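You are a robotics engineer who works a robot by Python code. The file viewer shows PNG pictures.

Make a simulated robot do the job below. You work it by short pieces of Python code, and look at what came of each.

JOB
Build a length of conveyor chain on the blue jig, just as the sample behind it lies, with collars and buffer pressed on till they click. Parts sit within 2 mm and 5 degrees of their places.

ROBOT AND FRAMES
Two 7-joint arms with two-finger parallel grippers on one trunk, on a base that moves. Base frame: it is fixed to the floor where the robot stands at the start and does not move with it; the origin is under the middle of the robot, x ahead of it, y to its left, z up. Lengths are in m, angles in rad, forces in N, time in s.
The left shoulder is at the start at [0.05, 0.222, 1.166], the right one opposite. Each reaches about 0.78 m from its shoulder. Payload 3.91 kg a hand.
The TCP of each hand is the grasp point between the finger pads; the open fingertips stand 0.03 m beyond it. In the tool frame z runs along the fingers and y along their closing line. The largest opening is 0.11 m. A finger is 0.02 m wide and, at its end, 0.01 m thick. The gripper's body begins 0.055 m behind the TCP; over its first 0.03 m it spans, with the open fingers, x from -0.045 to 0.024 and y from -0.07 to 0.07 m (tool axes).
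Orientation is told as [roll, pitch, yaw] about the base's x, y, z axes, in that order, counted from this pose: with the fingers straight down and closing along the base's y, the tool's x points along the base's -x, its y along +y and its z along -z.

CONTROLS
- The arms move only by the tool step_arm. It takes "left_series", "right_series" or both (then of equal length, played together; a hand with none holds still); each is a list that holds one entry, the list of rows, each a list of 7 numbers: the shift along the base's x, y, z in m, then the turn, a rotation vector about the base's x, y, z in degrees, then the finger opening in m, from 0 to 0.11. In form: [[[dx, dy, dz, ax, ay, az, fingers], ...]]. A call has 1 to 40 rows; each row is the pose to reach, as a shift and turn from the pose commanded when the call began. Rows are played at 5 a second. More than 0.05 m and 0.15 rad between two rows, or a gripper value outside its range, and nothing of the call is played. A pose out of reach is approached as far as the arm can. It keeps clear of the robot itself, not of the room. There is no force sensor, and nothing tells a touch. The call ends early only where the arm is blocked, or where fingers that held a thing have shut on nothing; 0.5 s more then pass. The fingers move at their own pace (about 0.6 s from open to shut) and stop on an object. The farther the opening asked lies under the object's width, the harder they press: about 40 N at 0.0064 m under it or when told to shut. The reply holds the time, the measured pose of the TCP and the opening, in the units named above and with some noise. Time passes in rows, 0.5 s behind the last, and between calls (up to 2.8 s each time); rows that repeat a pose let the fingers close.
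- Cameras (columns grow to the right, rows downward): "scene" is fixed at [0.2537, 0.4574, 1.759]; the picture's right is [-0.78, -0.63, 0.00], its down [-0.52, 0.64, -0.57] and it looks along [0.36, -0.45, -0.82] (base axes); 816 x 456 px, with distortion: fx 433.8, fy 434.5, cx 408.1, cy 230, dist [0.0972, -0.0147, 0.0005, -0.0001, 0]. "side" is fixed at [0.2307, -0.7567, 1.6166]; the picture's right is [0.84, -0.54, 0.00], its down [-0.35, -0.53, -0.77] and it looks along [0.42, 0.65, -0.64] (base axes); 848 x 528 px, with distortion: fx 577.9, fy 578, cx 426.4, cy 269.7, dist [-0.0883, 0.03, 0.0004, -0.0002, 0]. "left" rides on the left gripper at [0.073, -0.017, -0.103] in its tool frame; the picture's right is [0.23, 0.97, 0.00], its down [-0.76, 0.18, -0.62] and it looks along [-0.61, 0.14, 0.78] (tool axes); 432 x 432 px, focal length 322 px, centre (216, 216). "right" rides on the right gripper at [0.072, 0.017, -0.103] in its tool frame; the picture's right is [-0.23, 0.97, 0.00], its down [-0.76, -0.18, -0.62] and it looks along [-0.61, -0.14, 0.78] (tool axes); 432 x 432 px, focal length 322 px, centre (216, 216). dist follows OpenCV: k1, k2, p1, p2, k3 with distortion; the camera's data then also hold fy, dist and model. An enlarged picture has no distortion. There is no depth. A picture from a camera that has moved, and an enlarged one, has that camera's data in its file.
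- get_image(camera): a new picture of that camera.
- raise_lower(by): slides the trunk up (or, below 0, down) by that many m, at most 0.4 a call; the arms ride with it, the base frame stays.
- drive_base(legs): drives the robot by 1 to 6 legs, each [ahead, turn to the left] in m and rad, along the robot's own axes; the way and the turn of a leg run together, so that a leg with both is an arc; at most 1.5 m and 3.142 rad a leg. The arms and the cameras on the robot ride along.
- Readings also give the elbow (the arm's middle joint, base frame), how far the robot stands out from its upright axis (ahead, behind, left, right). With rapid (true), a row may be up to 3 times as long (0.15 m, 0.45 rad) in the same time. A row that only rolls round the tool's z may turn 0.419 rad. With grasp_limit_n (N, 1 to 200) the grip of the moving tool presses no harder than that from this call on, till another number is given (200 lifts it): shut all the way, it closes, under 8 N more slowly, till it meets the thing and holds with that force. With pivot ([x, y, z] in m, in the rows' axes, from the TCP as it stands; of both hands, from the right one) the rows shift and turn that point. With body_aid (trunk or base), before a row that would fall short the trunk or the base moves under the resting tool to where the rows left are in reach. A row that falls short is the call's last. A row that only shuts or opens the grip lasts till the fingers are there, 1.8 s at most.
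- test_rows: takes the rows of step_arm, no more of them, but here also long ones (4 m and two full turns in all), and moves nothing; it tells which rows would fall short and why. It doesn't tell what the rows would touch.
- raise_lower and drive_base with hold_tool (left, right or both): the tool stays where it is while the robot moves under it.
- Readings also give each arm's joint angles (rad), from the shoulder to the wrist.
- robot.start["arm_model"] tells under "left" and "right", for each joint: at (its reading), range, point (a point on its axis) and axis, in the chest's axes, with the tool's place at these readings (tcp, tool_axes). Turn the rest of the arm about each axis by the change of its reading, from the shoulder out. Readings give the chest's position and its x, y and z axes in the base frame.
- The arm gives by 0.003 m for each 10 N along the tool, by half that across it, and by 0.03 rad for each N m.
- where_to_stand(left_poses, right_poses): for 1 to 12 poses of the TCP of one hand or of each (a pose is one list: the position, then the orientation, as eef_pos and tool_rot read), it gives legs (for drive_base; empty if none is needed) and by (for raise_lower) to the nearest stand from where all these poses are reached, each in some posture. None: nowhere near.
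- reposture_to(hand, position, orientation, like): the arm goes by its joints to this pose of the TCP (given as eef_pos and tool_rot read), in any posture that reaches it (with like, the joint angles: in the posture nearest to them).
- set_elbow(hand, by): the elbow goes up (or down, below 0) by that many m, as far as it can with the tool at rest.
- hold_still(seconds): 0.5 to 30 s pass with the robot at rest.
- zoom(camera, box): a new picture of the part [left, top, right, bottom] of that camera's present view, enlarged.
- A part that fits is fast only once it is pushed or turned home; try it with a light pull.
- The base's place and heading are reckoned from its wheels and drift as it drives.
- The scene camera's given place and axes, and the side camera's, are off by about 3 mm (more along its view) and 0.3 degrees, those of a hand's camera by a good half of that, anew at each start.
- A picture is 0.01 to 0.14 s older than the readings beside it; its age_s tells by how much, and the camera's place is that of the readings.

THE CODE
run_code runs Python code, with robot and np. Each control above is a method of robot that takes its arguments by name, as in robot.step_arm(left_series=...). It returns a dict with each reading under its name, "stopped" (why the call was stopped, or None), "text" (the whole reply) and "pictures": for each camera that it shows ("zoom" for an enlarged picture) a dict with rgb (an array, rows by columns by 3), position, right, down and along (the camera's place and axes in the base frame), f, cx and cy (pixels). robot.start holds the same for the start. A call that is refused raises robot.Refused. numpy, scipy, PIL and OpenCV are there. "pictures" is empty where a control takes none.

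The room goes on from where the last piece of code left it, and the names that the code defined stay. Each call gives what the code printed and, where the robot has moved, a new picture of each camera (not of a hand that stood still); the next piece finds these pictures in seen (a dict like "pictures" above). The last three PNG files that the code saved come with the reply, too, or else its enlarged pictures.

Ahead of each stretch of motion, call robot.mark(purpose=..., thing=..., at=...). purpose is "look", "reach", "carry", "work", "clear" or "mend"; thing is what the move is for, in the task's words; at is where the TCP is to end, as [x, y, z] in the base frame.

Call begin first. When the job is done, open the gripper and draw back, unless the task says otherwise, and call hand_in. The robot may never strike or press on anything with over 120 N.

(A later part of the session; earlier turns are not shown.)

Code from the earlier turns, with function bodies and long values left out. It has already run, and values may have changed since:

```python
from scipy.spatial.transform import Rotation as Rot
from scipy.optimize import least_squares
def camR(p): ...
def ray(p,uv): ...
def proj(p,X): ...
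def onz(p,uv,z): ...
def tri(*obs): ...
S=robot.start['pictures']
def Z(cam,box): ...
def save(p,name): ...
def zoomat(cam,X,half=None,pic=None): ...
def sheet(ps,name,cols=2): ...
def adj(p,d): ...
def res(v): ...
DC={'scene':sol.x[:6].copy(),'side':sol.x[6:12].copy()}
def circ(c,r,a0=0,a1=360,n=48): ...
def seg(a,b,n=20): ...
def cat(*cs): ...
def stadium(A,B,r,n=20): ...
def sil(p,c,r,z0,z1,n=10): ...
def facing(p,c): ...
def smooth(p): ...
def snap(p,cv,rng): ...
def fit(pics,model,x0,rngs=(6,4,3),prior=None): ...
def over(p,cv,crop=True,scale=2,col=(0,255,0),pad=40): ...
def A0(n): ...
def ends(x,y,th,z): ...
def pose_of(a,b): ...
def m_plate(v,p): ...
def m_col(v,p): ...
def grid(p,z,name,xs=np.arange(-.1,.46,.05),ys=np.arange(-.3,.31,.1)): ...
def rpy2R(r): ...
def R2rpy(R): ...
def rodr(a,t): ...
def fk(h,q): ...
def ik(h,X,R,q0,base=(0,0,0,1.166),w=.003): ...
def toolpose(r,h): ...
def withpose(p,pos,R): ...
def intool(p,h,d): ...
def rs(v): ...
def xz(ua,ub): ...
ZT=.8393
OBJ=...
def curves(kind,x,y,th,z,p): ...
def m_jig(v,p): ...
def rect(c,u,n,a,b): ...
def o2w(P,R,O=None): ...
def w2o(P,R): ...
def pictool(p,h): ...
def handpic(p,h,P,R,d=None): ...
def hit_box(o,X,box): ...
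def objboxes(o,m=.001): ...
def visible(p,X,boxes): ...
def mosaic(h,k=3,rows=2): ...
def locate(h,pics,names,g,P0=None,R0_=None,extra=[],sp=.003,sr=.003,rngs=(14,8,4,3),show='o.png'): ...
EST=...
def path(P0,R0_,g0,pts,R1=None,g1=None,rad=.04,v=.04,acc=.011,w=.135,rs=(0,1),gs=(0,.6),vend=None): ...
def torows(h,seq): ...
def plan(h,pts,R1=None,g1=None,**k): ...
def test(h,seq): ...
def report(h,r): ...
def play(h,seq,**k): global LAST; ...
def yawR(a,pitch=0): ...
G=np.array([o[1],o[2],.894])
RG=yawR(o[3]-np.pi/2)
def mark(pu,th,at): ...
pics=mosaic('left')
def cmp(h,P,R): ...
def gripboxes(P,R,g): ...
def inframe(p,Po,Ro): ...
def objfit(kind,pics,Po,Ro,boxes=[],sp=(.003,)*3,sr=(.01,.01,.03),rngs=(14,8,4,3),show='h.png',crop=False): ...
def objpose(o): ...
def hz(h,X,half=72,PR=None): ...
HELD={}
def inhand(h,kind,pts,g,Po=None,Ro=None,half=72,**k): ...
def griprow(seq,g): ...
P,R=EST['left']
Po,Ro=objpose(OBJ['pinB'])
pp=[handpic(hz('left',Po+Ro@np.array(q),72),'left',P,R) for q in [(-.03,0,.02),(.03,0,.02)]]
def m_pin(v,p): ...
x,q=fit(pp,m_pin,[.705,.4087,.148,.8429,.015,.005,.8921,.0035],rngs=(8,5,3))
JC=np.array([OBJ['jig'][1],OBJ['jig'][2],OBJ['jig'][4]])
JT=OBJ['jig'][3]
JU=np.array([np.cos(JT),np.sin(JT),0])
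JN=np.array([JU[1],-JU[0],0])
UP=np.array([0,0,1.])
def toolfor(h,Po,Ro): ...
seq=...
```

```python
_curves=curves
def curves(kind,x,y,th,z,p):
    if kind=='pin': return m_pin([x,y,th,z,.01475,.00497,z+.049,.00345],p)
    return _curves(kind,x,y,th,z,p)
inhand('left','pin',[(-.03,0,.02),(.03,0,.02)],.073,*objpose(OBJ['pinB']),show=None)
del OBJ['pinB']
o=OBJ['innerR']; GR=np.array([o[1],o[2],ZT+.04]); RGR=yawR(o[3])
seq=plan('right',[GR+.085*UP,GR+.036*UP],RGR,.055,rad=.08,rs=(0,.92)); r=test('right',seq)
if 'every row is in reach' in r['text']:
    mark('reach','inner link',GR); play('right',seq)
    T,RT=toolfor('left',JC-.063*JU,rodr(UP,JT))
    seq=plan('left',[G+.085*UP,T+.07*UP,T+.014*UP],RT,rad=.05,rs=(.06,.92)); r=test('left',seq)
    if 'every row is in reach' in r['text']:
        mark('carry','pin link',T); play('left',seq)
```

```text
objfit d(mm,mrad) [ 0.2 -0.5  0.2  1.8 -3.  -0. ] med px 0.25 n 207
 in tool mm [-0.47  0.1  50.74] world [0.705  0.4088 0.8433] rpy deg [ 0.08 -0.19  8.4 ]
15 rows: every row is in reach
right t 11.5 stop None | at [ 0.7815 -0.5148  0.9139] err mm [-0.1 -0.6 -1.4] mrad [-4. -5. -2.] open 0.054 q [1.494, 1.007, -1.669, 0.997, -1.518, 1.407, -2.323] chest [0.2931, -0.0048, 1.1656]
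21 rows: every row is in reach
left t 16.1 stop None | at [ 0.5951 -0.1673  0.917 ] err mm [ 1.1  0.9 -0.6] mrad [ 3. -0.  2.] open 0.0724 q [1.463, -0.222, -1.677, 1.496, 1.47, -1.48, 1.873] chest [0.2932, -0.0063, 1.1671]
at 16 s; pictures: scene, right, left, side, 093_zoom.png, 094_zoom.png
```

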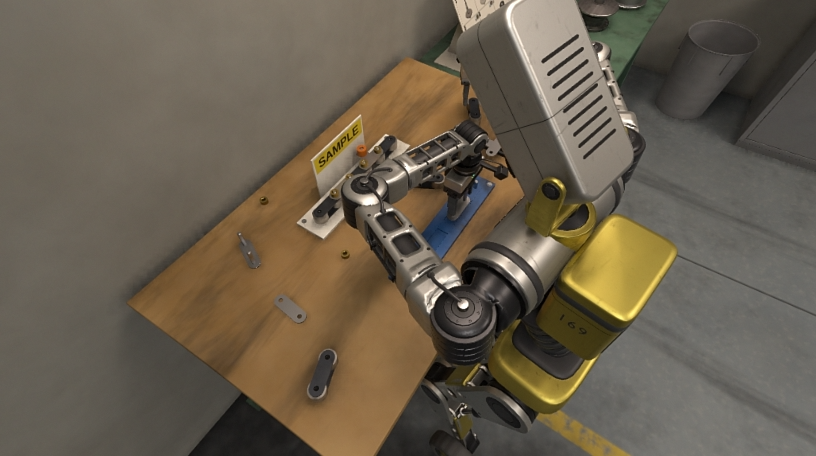

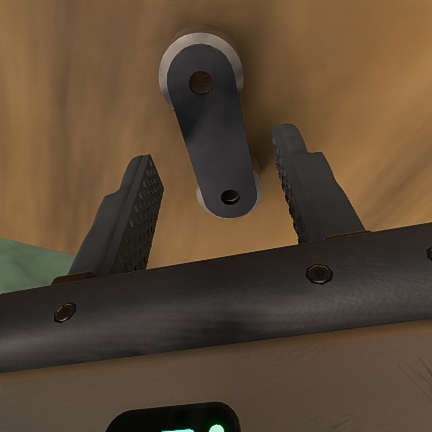

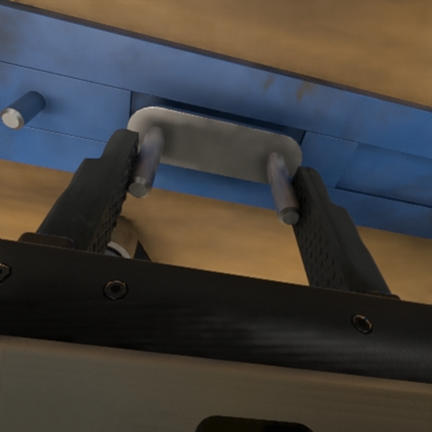

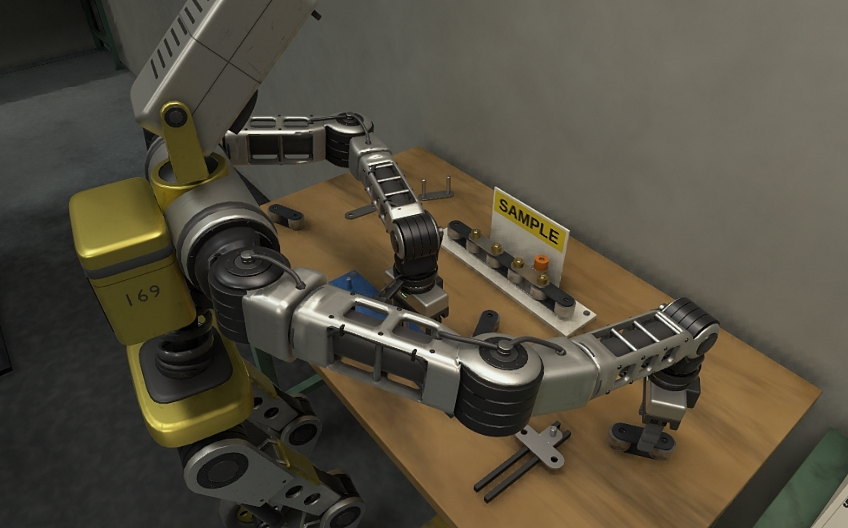

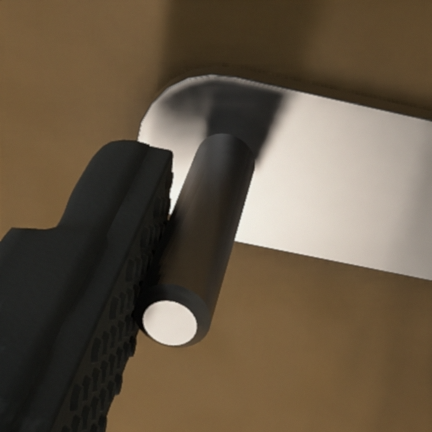

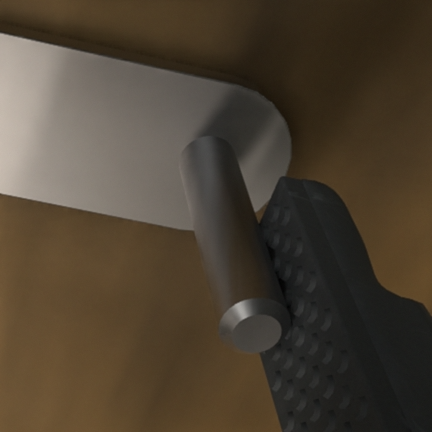

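```python
def heldobj(h,kind,PR=None):
    P,R=PR or EST[h]; Po,Ro=P+R@HELD[h][0],R@HELD[h][1]; return [kind,Po[0],Po[1],np.arctan2(Ro[1,0],Ro[0,0]),Po[2]]
def injig(Po,Ro=None):
    d=Po-JC; s='  jig u,n,z mm %s'%(np.array([d@JU,d@JN,d[2]])*1000).round(2)
    if Ro is not None: s+=' rpy deg %s'%Rot.from_matrix(rodr(UP,JT).T@Ro).as_euler('xyz',degrees=True).round(2)
    print(s)
pics=mosaic('left'); P,R=locate('left',pics,['jig'],.073,*EST['left'],extra=objboxes(heldobj('left','pin'))); cmp('left',P,R)
EST['left']=(P,R)
injig(*inhand('left','pin',[(-.03,0,.02),(.03,0,.02)],.073,rngs=(6,4,3)))
```

```text
left located: d(mm,mrad) [-0.9  0.4 -0.7  2.2  1.2 -0.8] med px 0.26 n 255
 vision [ 0.5931 -0.1679  0.9169] minus EST mm [-0.9  0.4 -0.7] mrad [ 2.2  1.2 -0.8]
 objfit d(mm,mrad) [-0.  -0.1  0.1 -1.7  0.9 -0.2] med px 0.48 n 203
 in tool mm [-0.44  0.04 50.68] world [ 0.5936 -0.1678  0.8663] rpy deg [ 0.12 -0.04 95.65]
  jig u,n,z mm [-62.49  -0.91  13.39] rpy deg [ 0.12 -0.04 -0.05]
at 16 s; pictures: o.png, h.png
```

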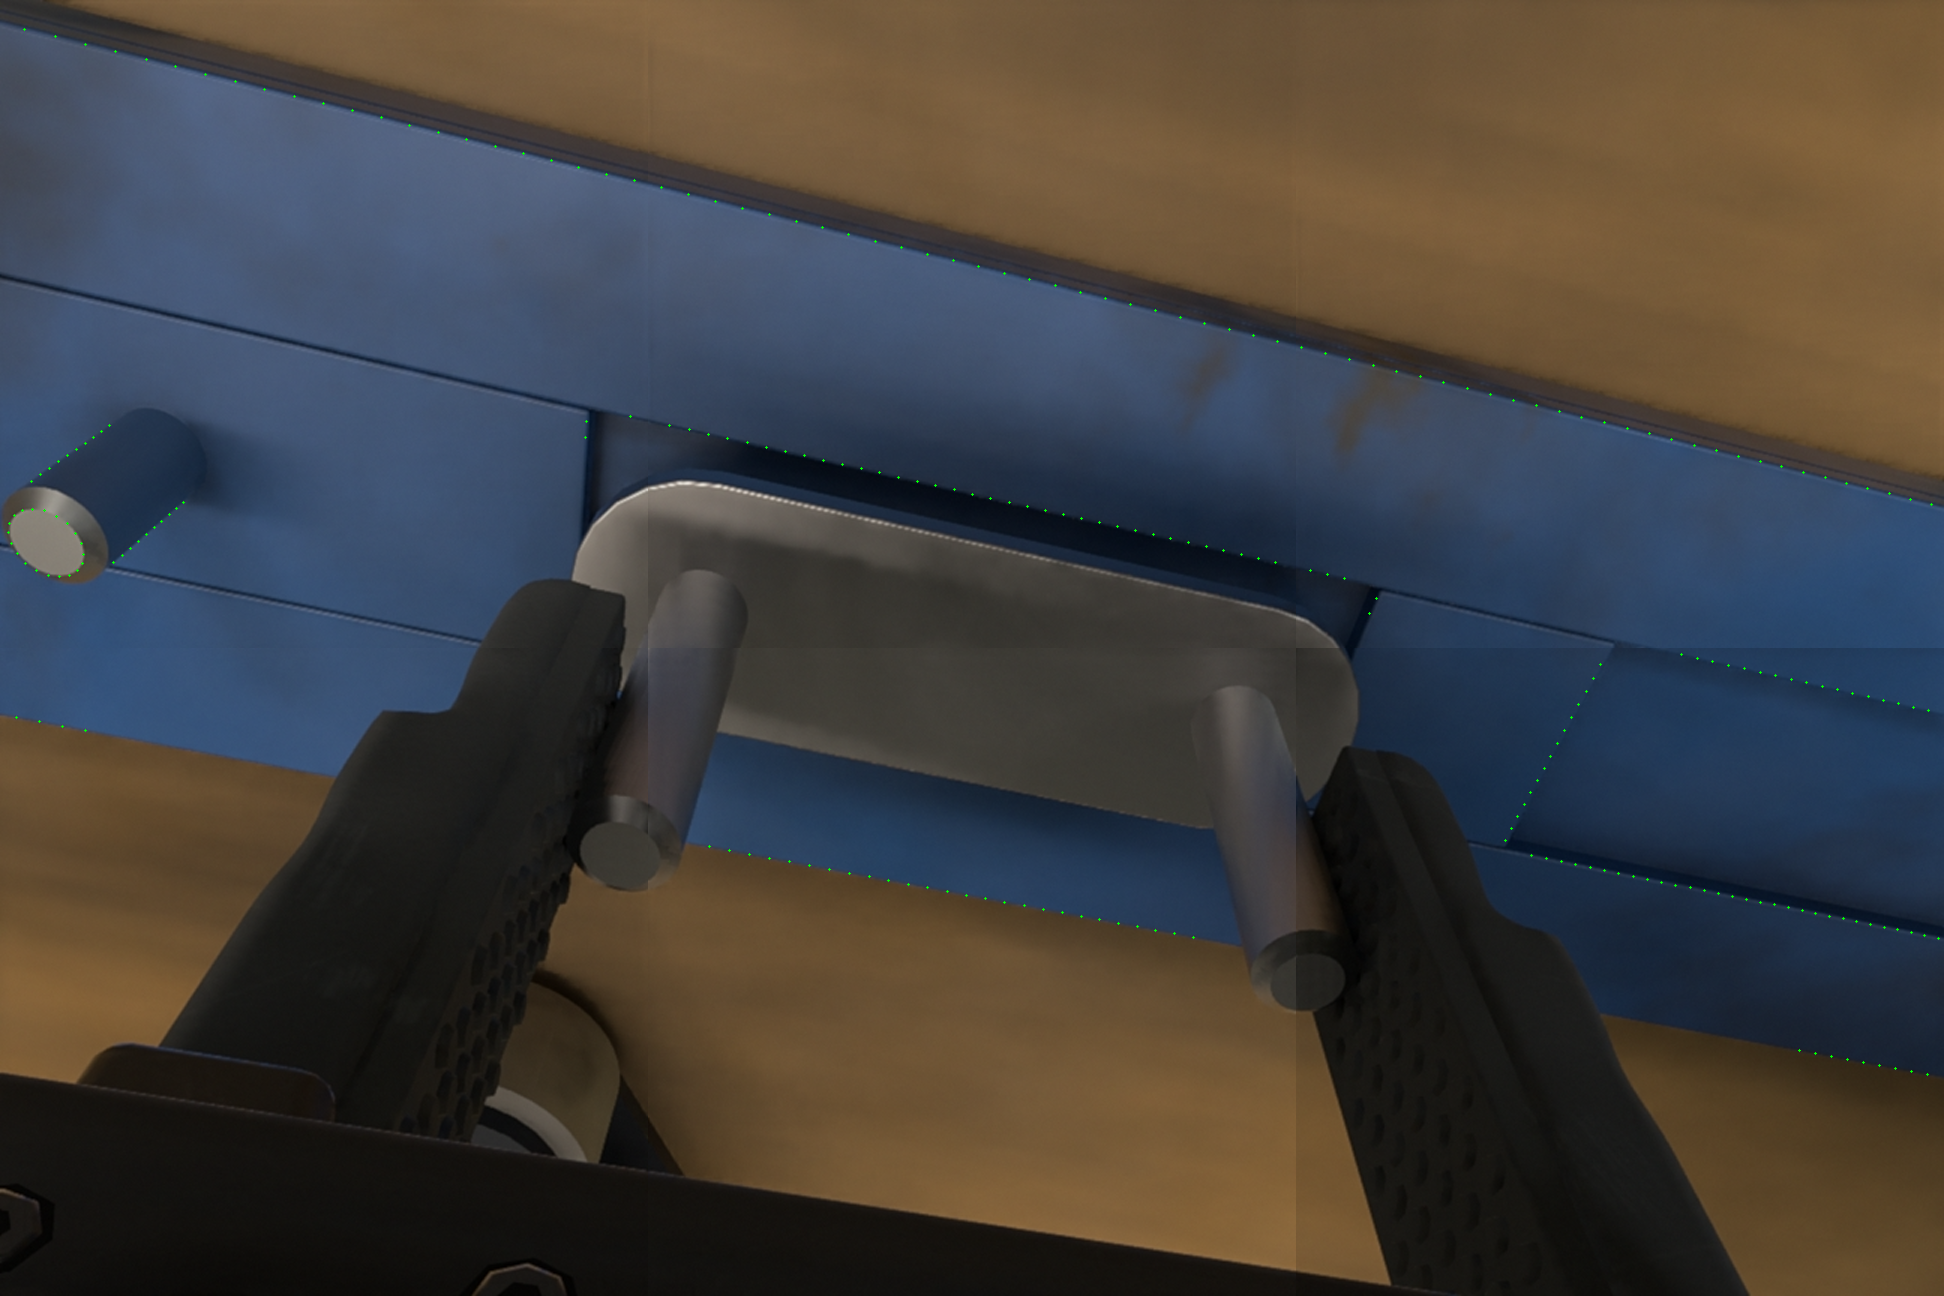

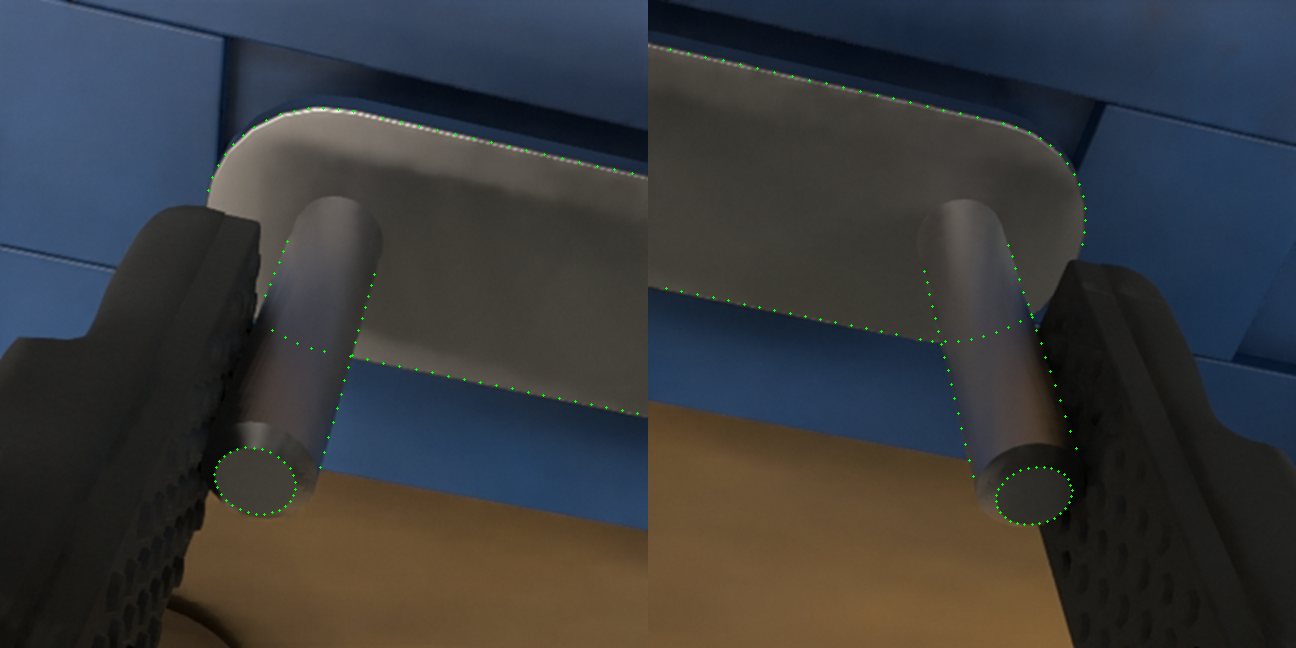

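```python
T,RT=toolfor('left',JC-.063*JU,rodr(UP,JT))
play('left',plan('left',[T+.008*UP,T-.0005*UP],RT,v=.006,acc=.002,rad=.003,rs=(0,.4)))
pics=mosaic('left'); P,R=locate('left',pics,['jig'],.073,*EST['left'],extra=objboxes(heldobj('left','pin'))); cmp('left',P,R)
keep=EST['left']; EST['left']=(P,R)
injig(*inhand('left','pin',[(-.03,0,.02),(.03,0,.02)],.073,rngs=(6,4,3))); EST['left']=keep
```

```text
left t 17.5 stop None | at [ 0.5955 -0.1673  0.9041] err mm [1.6 0.9 1. ] mrad [-0.  0.  2.] open 0.0724 q [1.438, -0.225, -1.698, 1.48, 1.449, -1.461, 1.864] chest [0.2932, -0.0063, 1.1672]
left located: d(mm,mrad) [ 0.3 -0.7  1.2  0.7  0.2 -0.9] med px 0.44 n 242
 vision [ 0.5942 -0.169   0.9042] minus EST mm [ 0.3 -0.7  1.2] mrad [ 0.7  0.2 -0.9]
 objfit d(mm,mrad) [-0.  -0.   0.1 -0.2 -0.1 -0.3] med px 0.5 n 202
 in tool mm [-0.42  0.03 50.63] world [ 0.5948 -0.1689  0.8536] rpy deg [ 0.   -0.03 95.64]
  jig u,n,z mm [-63.67   0.2    0.74] rpy deg [ 0.   -0.03 -0.07]
at 18 s; pictures: scene, left, side, o.png, h.png
```

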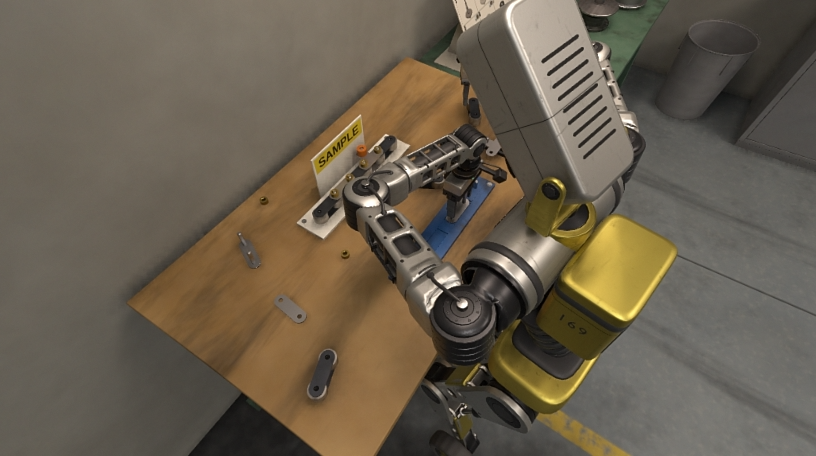

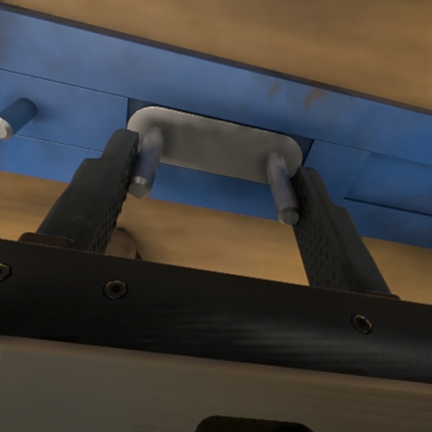

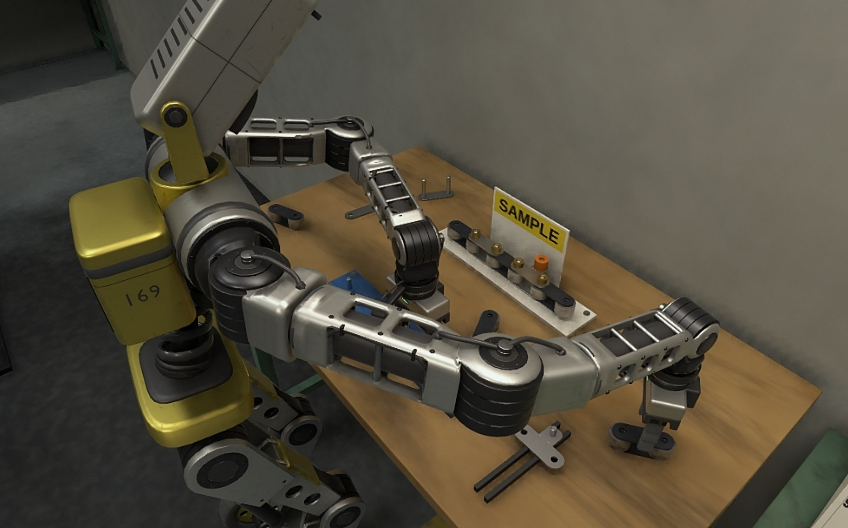

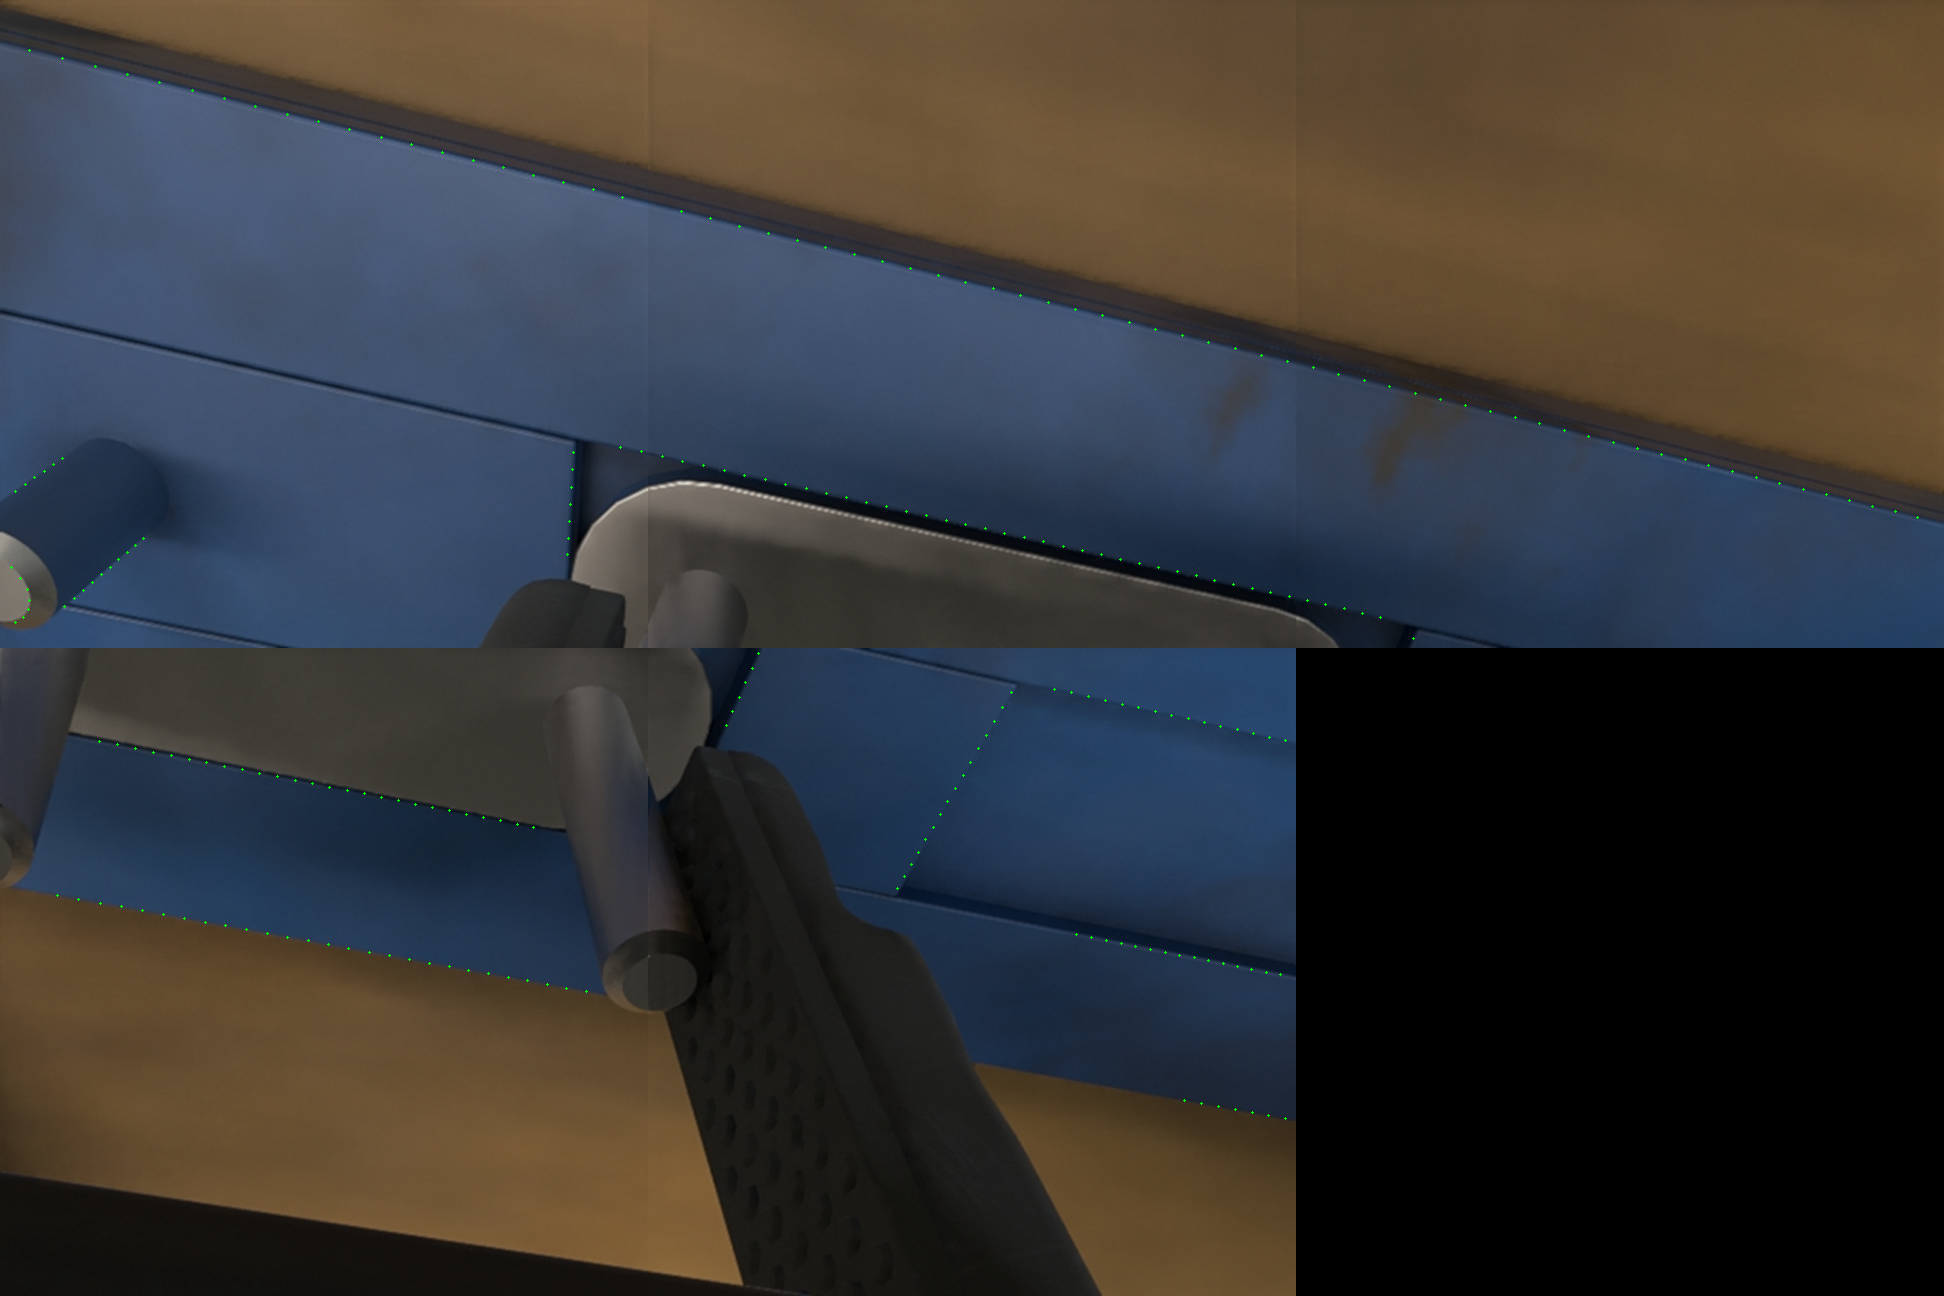

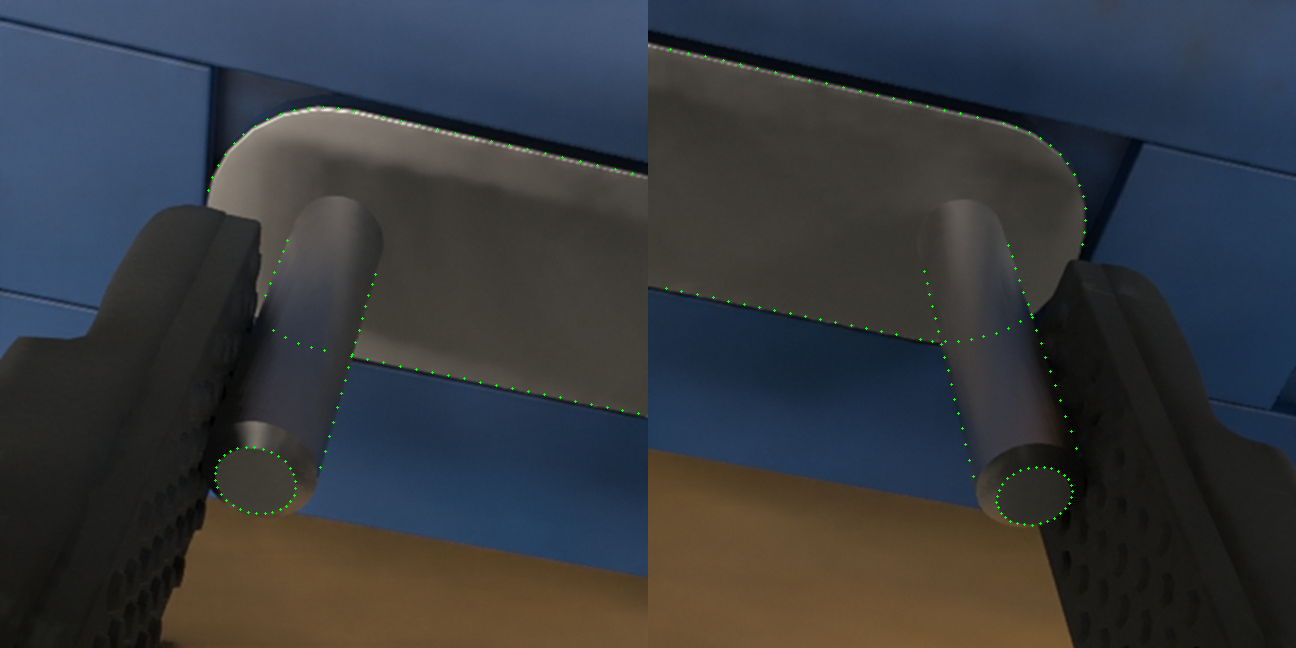

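```python
P,R=EST['left']; P1=P+.0006*JU+.0006*UP
mark('clear','pin link',P1+.05*UP)
play('left',[(P1,R,0.),(P1,R,.09)])
o=OBJ['pinA']; G=np.array([o[1],o[2],.894]); RG=yawR(o[3]+np.pi/2)
seq=plan('left',[P1+.085*UP,G+.085*UP,G+.04*UP],RG,.095,rad=.045,rs=(.08,.92),gs=(.1,.6)); r=test('left',seq)
if 'every row is in reach' in r['text']:
    mark('reach','pin link',G); play('left',seq)
    OBJ['pinR']=['pin',*(JC-.063*JU)[:2],JT,JC[2]+.0005]
    pics=mosaic('left'); P,R=locate('left',pics,['pinA'],.095,*EST['left']); cmp('left',P,R)
def fz(c,X,half=None): return adj(zoomat(c,X,half),DC[c])
Po,Ro=objpose(OBJ['pinR'])
injig(*objfit('pin',[fz('scene',Po)],Po,Ro,sp=(.002,.002,.0002),sr=(.001,.001,.03),rngs=(5,3),crop=True))
```

```text
left t 18.4 stop None | at [ 0.5951 -0.1675  0.9043] err mm [1.2 0.1 0.6] mrad [-0. -1.  0.] open 0.0905 q [1.438, -0.222, -1.698, 1.485, 1.449, -1.461, 1.866] chest [0.2932, -0.0063, 1.1671]
20 rows: every row is in reach
left t 22.9 stop None | at [0.9196 0.2587 0.9333] err mm [ 1.3  0.9 -0.7] mrad [ 0. -5.  1.] open 0.0933 q [1.484, 0.422, -1.531, 0.613, 1.52, -1.504, 1.477] chest [0.2931, -0.0063, 1.1667]
left located: d(mm,mrad) [-0.5 -0.1 -0.   2.2 -2.2  0.8] med px 0.48 n 190
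 vision [0.9178 0.2577 0.934 ] minus EST mm [-0.5 -0.1 -0. ] mrad [ 2.2 -2.2  0.8]
 objfit d(mm,mrad) [ 0.4  0.1  0.  -0.   0.3  0.6] med px 0.25 n 230
  jig u,n,z mm [-62.95   0.36   0.51] rpy deg [0.01 0.   0.04]
at 23 s; pictures: scene, left, side, o.png, h.png
```

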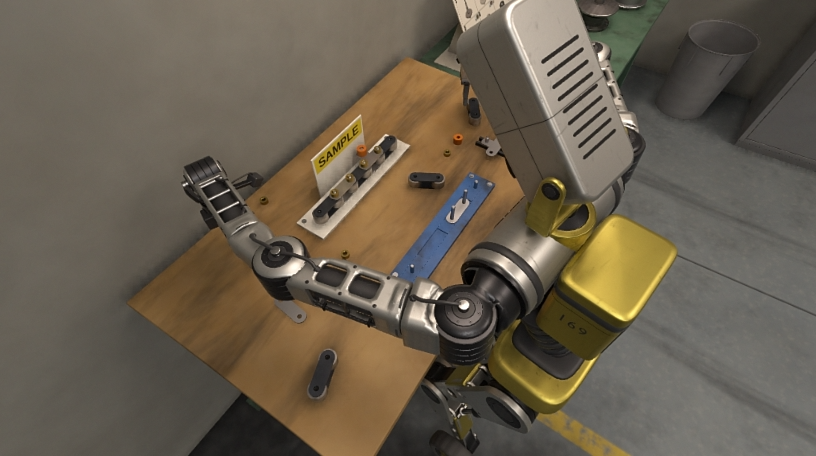

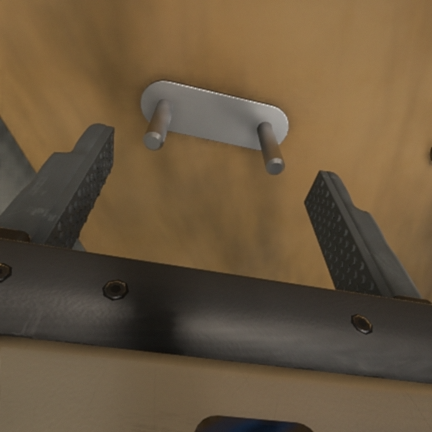

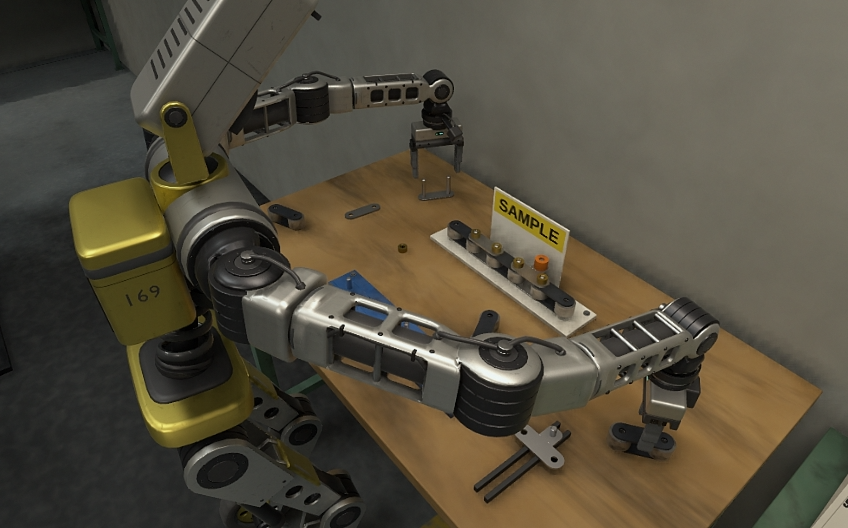

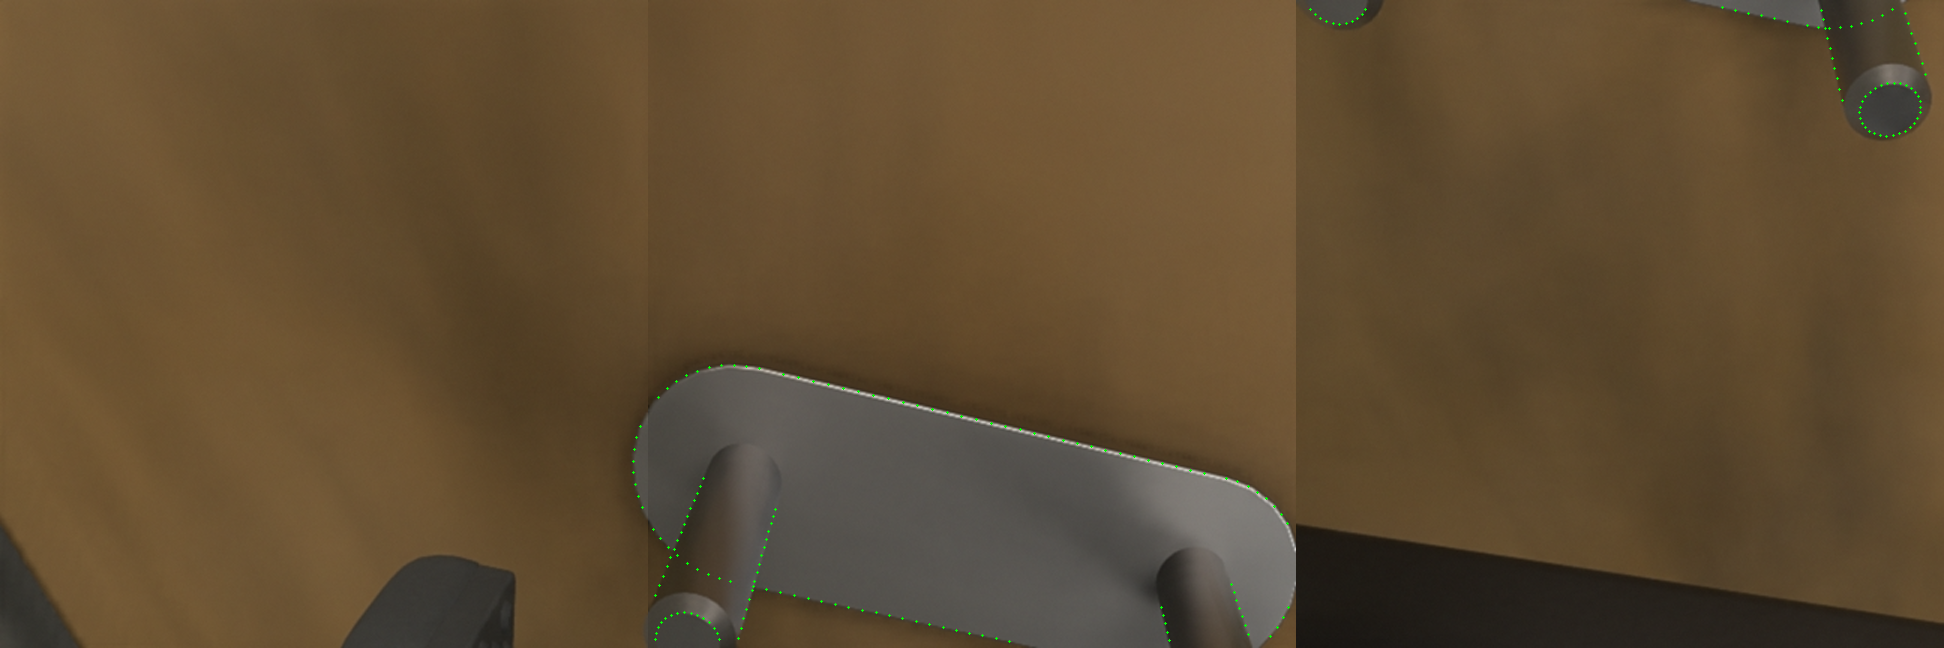

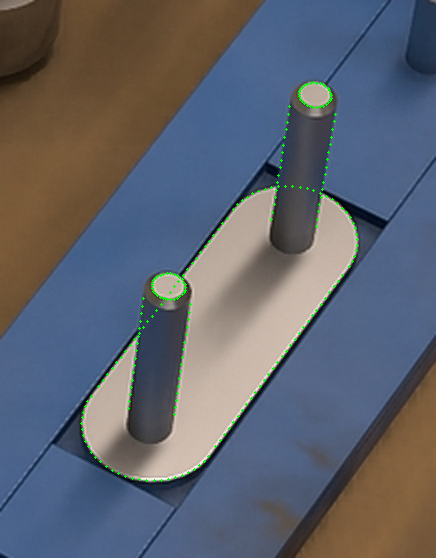

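```python
OBJ['pinR'][1:3]=list((JC-.06295*JU+.0003*JN)[:2])
EST['left']=(P,R)
seq=griprow(plan('left',[G],RG,.09,acc=.008),0.0); r=test('left',seq); assert 'every row' in r['text']
r=play('left',seq,grasp_limit_n=25); assert .069<r['left_opening']<.075
inhand('left','pin',[(-.03,0,.02),(.03,0,.02)],.073,*objpose(OBJ.pop('pinA')),show=None)
T,RT=toolfor('left',JC+.063*JU+.0005*UP,rodr(UP,JT-np.pi))
seq=plan('left',[G+.085*UP,T+.07*UP,T+.013*UP],RT,rad=.05,rs=(.06,.92)); r=test('left',seq); assert 'every row' in r['text']
mark('carry','pin link',T); play('left',seq)
pics=mosaic('left'); P,R=locate('left',pics,['jig','pinR'],.073,*EST['left'],extra=objboxes(heldobj('left','pin'))); cmp('left',P,R)
EST['left']=(P,R)
injig(*inhand('left','pin',[(-.03,0,.02),(.03,0,.02)],.073,rngs=(6,4,3)))
```

```text
6 rows: every row is in reach
left t 25.1 stop None | at [0.9209 0.2583 0.8933] err mm [ 2.6  0.5 -0.7] mrad [-5.  3.  1.] open 0.0724 q [1.412, 0.37, -1.517, 0.511, 1.504, -1.44, 1.426] chest [0.2932, -0.0063, 1.1667]
 objfit d(mm,mrad) [ 0.3  0.4  0.1  0.1 -3.1 -2. ] med px 0.49 n 211
 in tool mm [-0.46 -0.15 50.77] world [0.9186 0.2582 0.8432] rpy deg [  0.06  -0.17 -18.95]
18 rows: every row is in reach
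left t 29.2 stop None | at [ 0.5833 -0.0428  0.9168] err mm [ 1.7  0.1 -0.3] mrad [-3.  3. -2.] open 0.0723 q [1.457, 0.19, -1.672, 1.993, 1.422, -1.504, 1.958] chest [0.2918, -0.0053, 1.1655]
left located: d(mm,mrad) [ 0.5  0.1 -0.  -1.3  1.  -2.6] med px 0.28 n 280
 vision [ 0.5821 -0.0428  0.9171] minus EST mm [ 0.5  0.1 -0. ] mrad [-1.3  1.  -2.6]
 objfit d(mm,mrad) [ 0.1  0.1 -0.1  1.5 -1.3  1.1] med px 0.55 n 202
 in tool mm [-0.52 -0.07 50.82] world [ 0.5825 -0.0427  0.8663] rpy deg [  0.02   0.01 -84.38]
  jig u,n,z mm [63.1   0.52 13.42] rpy deg [  0.02   0.01 179.91]
at 29 s; pictures: scene, left, side, o.png, h.png
```

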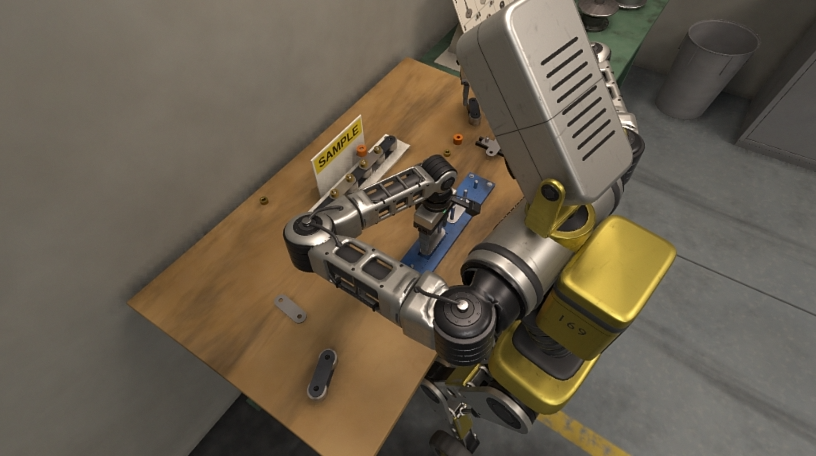

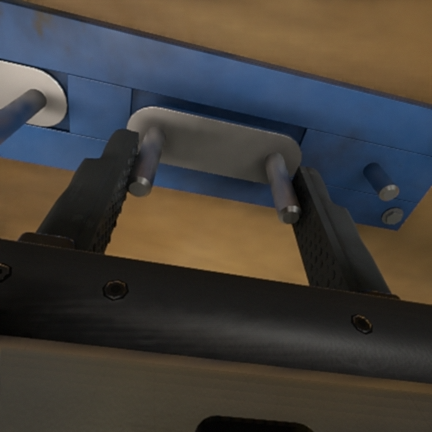

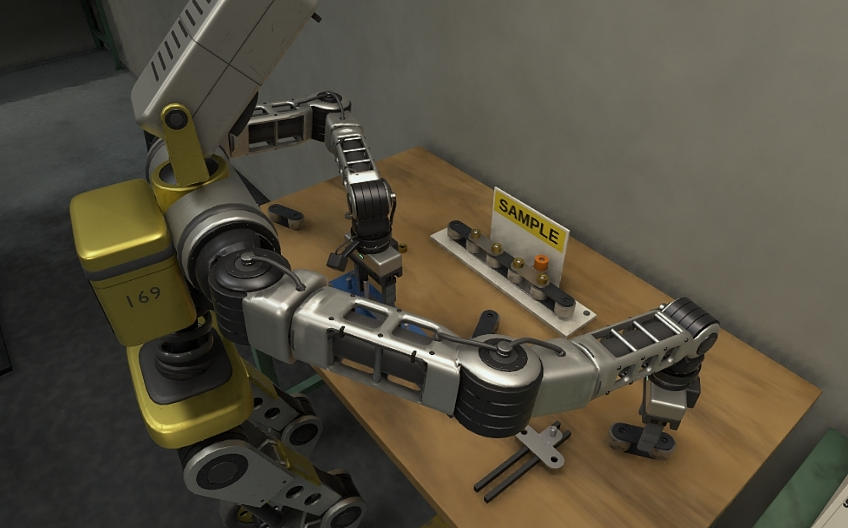

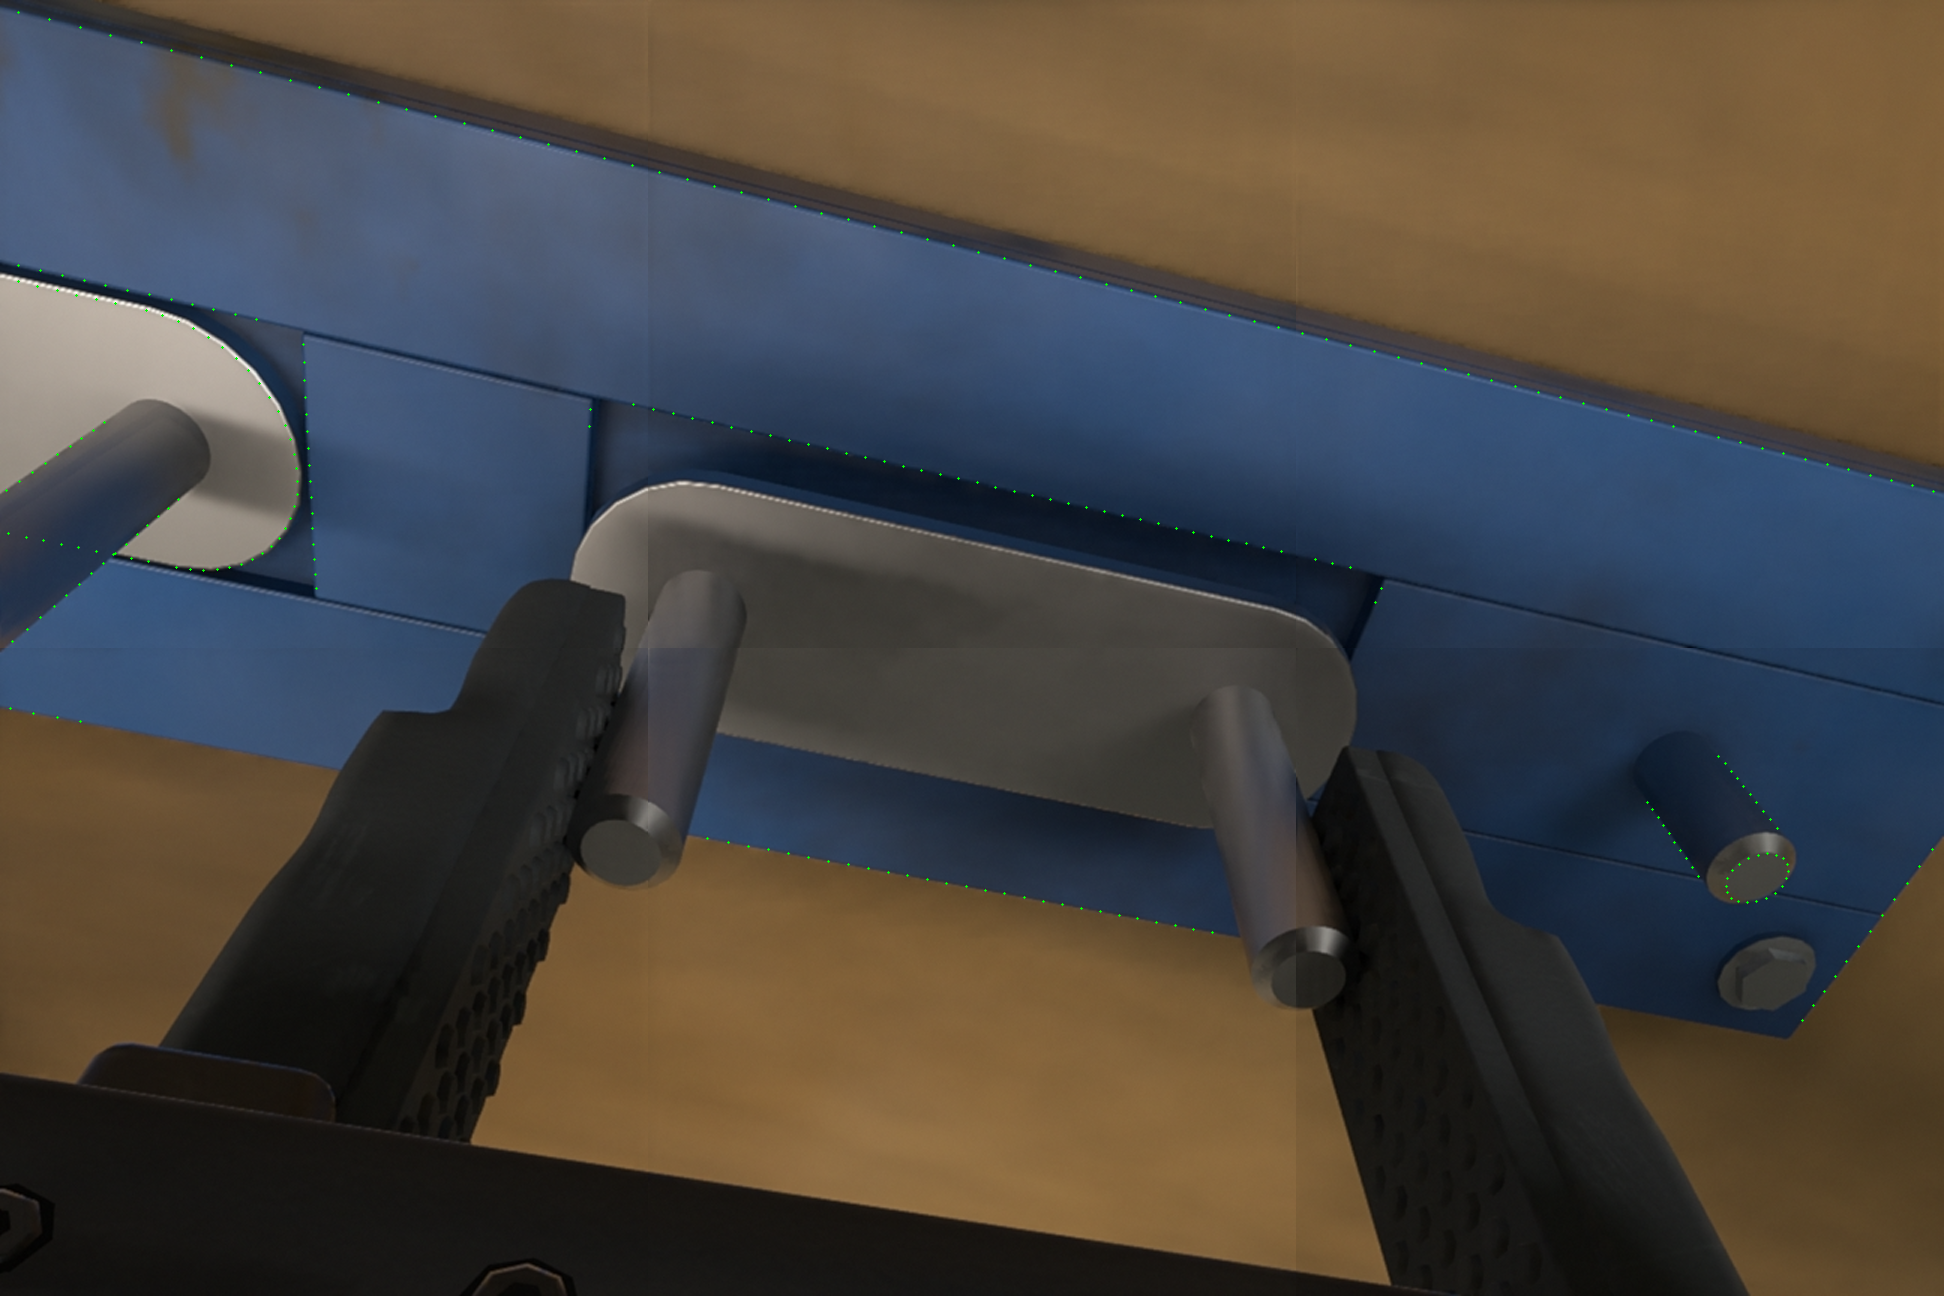

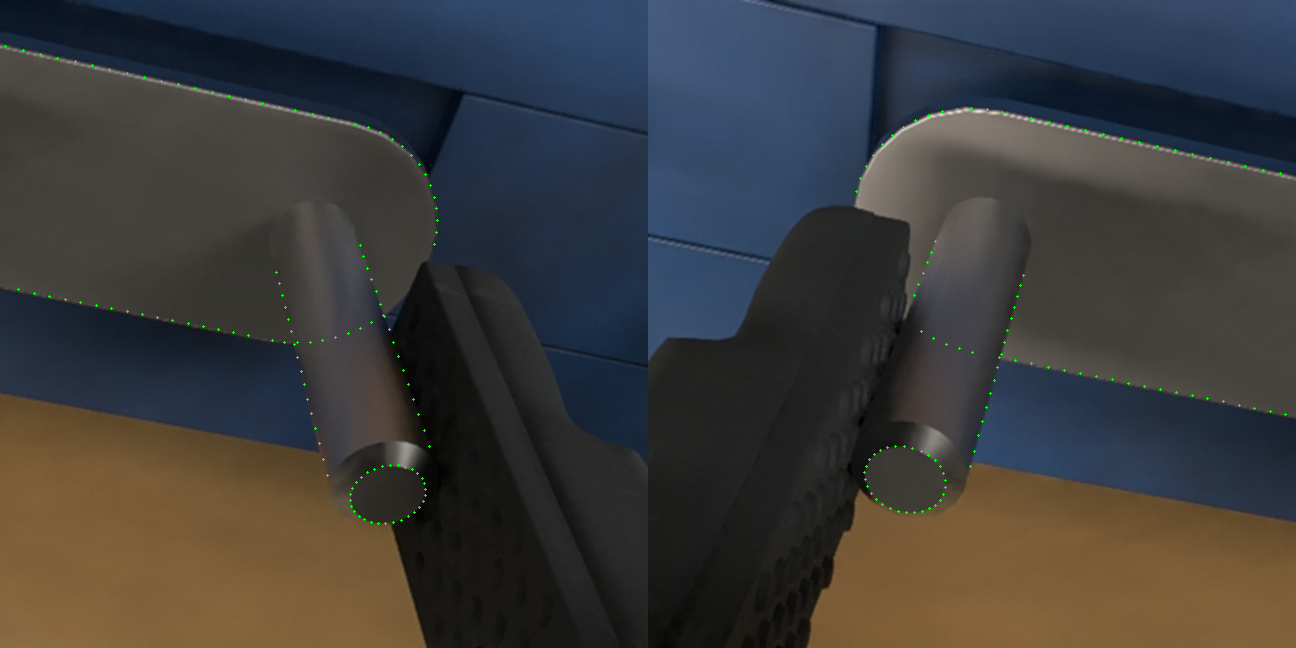

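```python
def where(h,kind,names,g,pts,adopt=True,show=True,half=72,**k):
    pics=mosaic(h); P,R=locate(h,pics,names,g,*EST[h],extra=objboxes(heldobj(h,kind)),show='o.png' if show else None); cmp(h,P,R)
    keep=EST[h]; EST[h]=(P,R)
    res=inhand(h,kind,pts,g,half=half,rngs=(8,4,3),**k); injig(*res)
    if not adopt: EST[h]=keep
    return res
T,RT=toolfor('left',JC+.063*JU+.0001*JN+.0005*UP,rodr(UP,JT-np.pi))
play('left',plan('left',[T+.008*UP,T-.0004*UP],RT,v=.006,acc=.002,rad=.003,rs=(0,.4)))
PINP=[(-.03,0,.02),(.03,0,.02)]
where('left','pin',['jig','pinR'],.073,PINP,adopt=False,show=False)
```

```text
left t 30.7 stop None | at [ 0.5844 -0.0428  0.9046] err mm [2.7 0.1 0.8] mrad [-2.  1. -0.] open 0.0723 q [1.435, 0.188, -1.696, 1.983, 1.393, -1.487, 1.955] chest [0.2918, -0.0053, 1.1655]
left located: d(mm,mrad) [ 0.3 -0.   0.5 -0.3  0.3 -2. ] med px 0.47 n 290
 vision [ 0.582  -0.043   0.9043] minus EST mm [ 0.3 -0.   0.5] mrad [-0.3  0.3 -2. ]
 objfit d(mm,mrad) [-0.   0.   0.1  0.3 -0.4 -0.3] med px 0.47 n 202
 in tool mm [-0.51 -0.07 50.77] world [ 0.5823 -0.0429  0.8535] rpy deg [  0.01  -0.   -84.43]
  jig u,n,z mm [62.92  0.35  0.66] rpy deg [  0.01  -0.   179.87]
at 31 s; pictures: scene, left, side, h.png
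```

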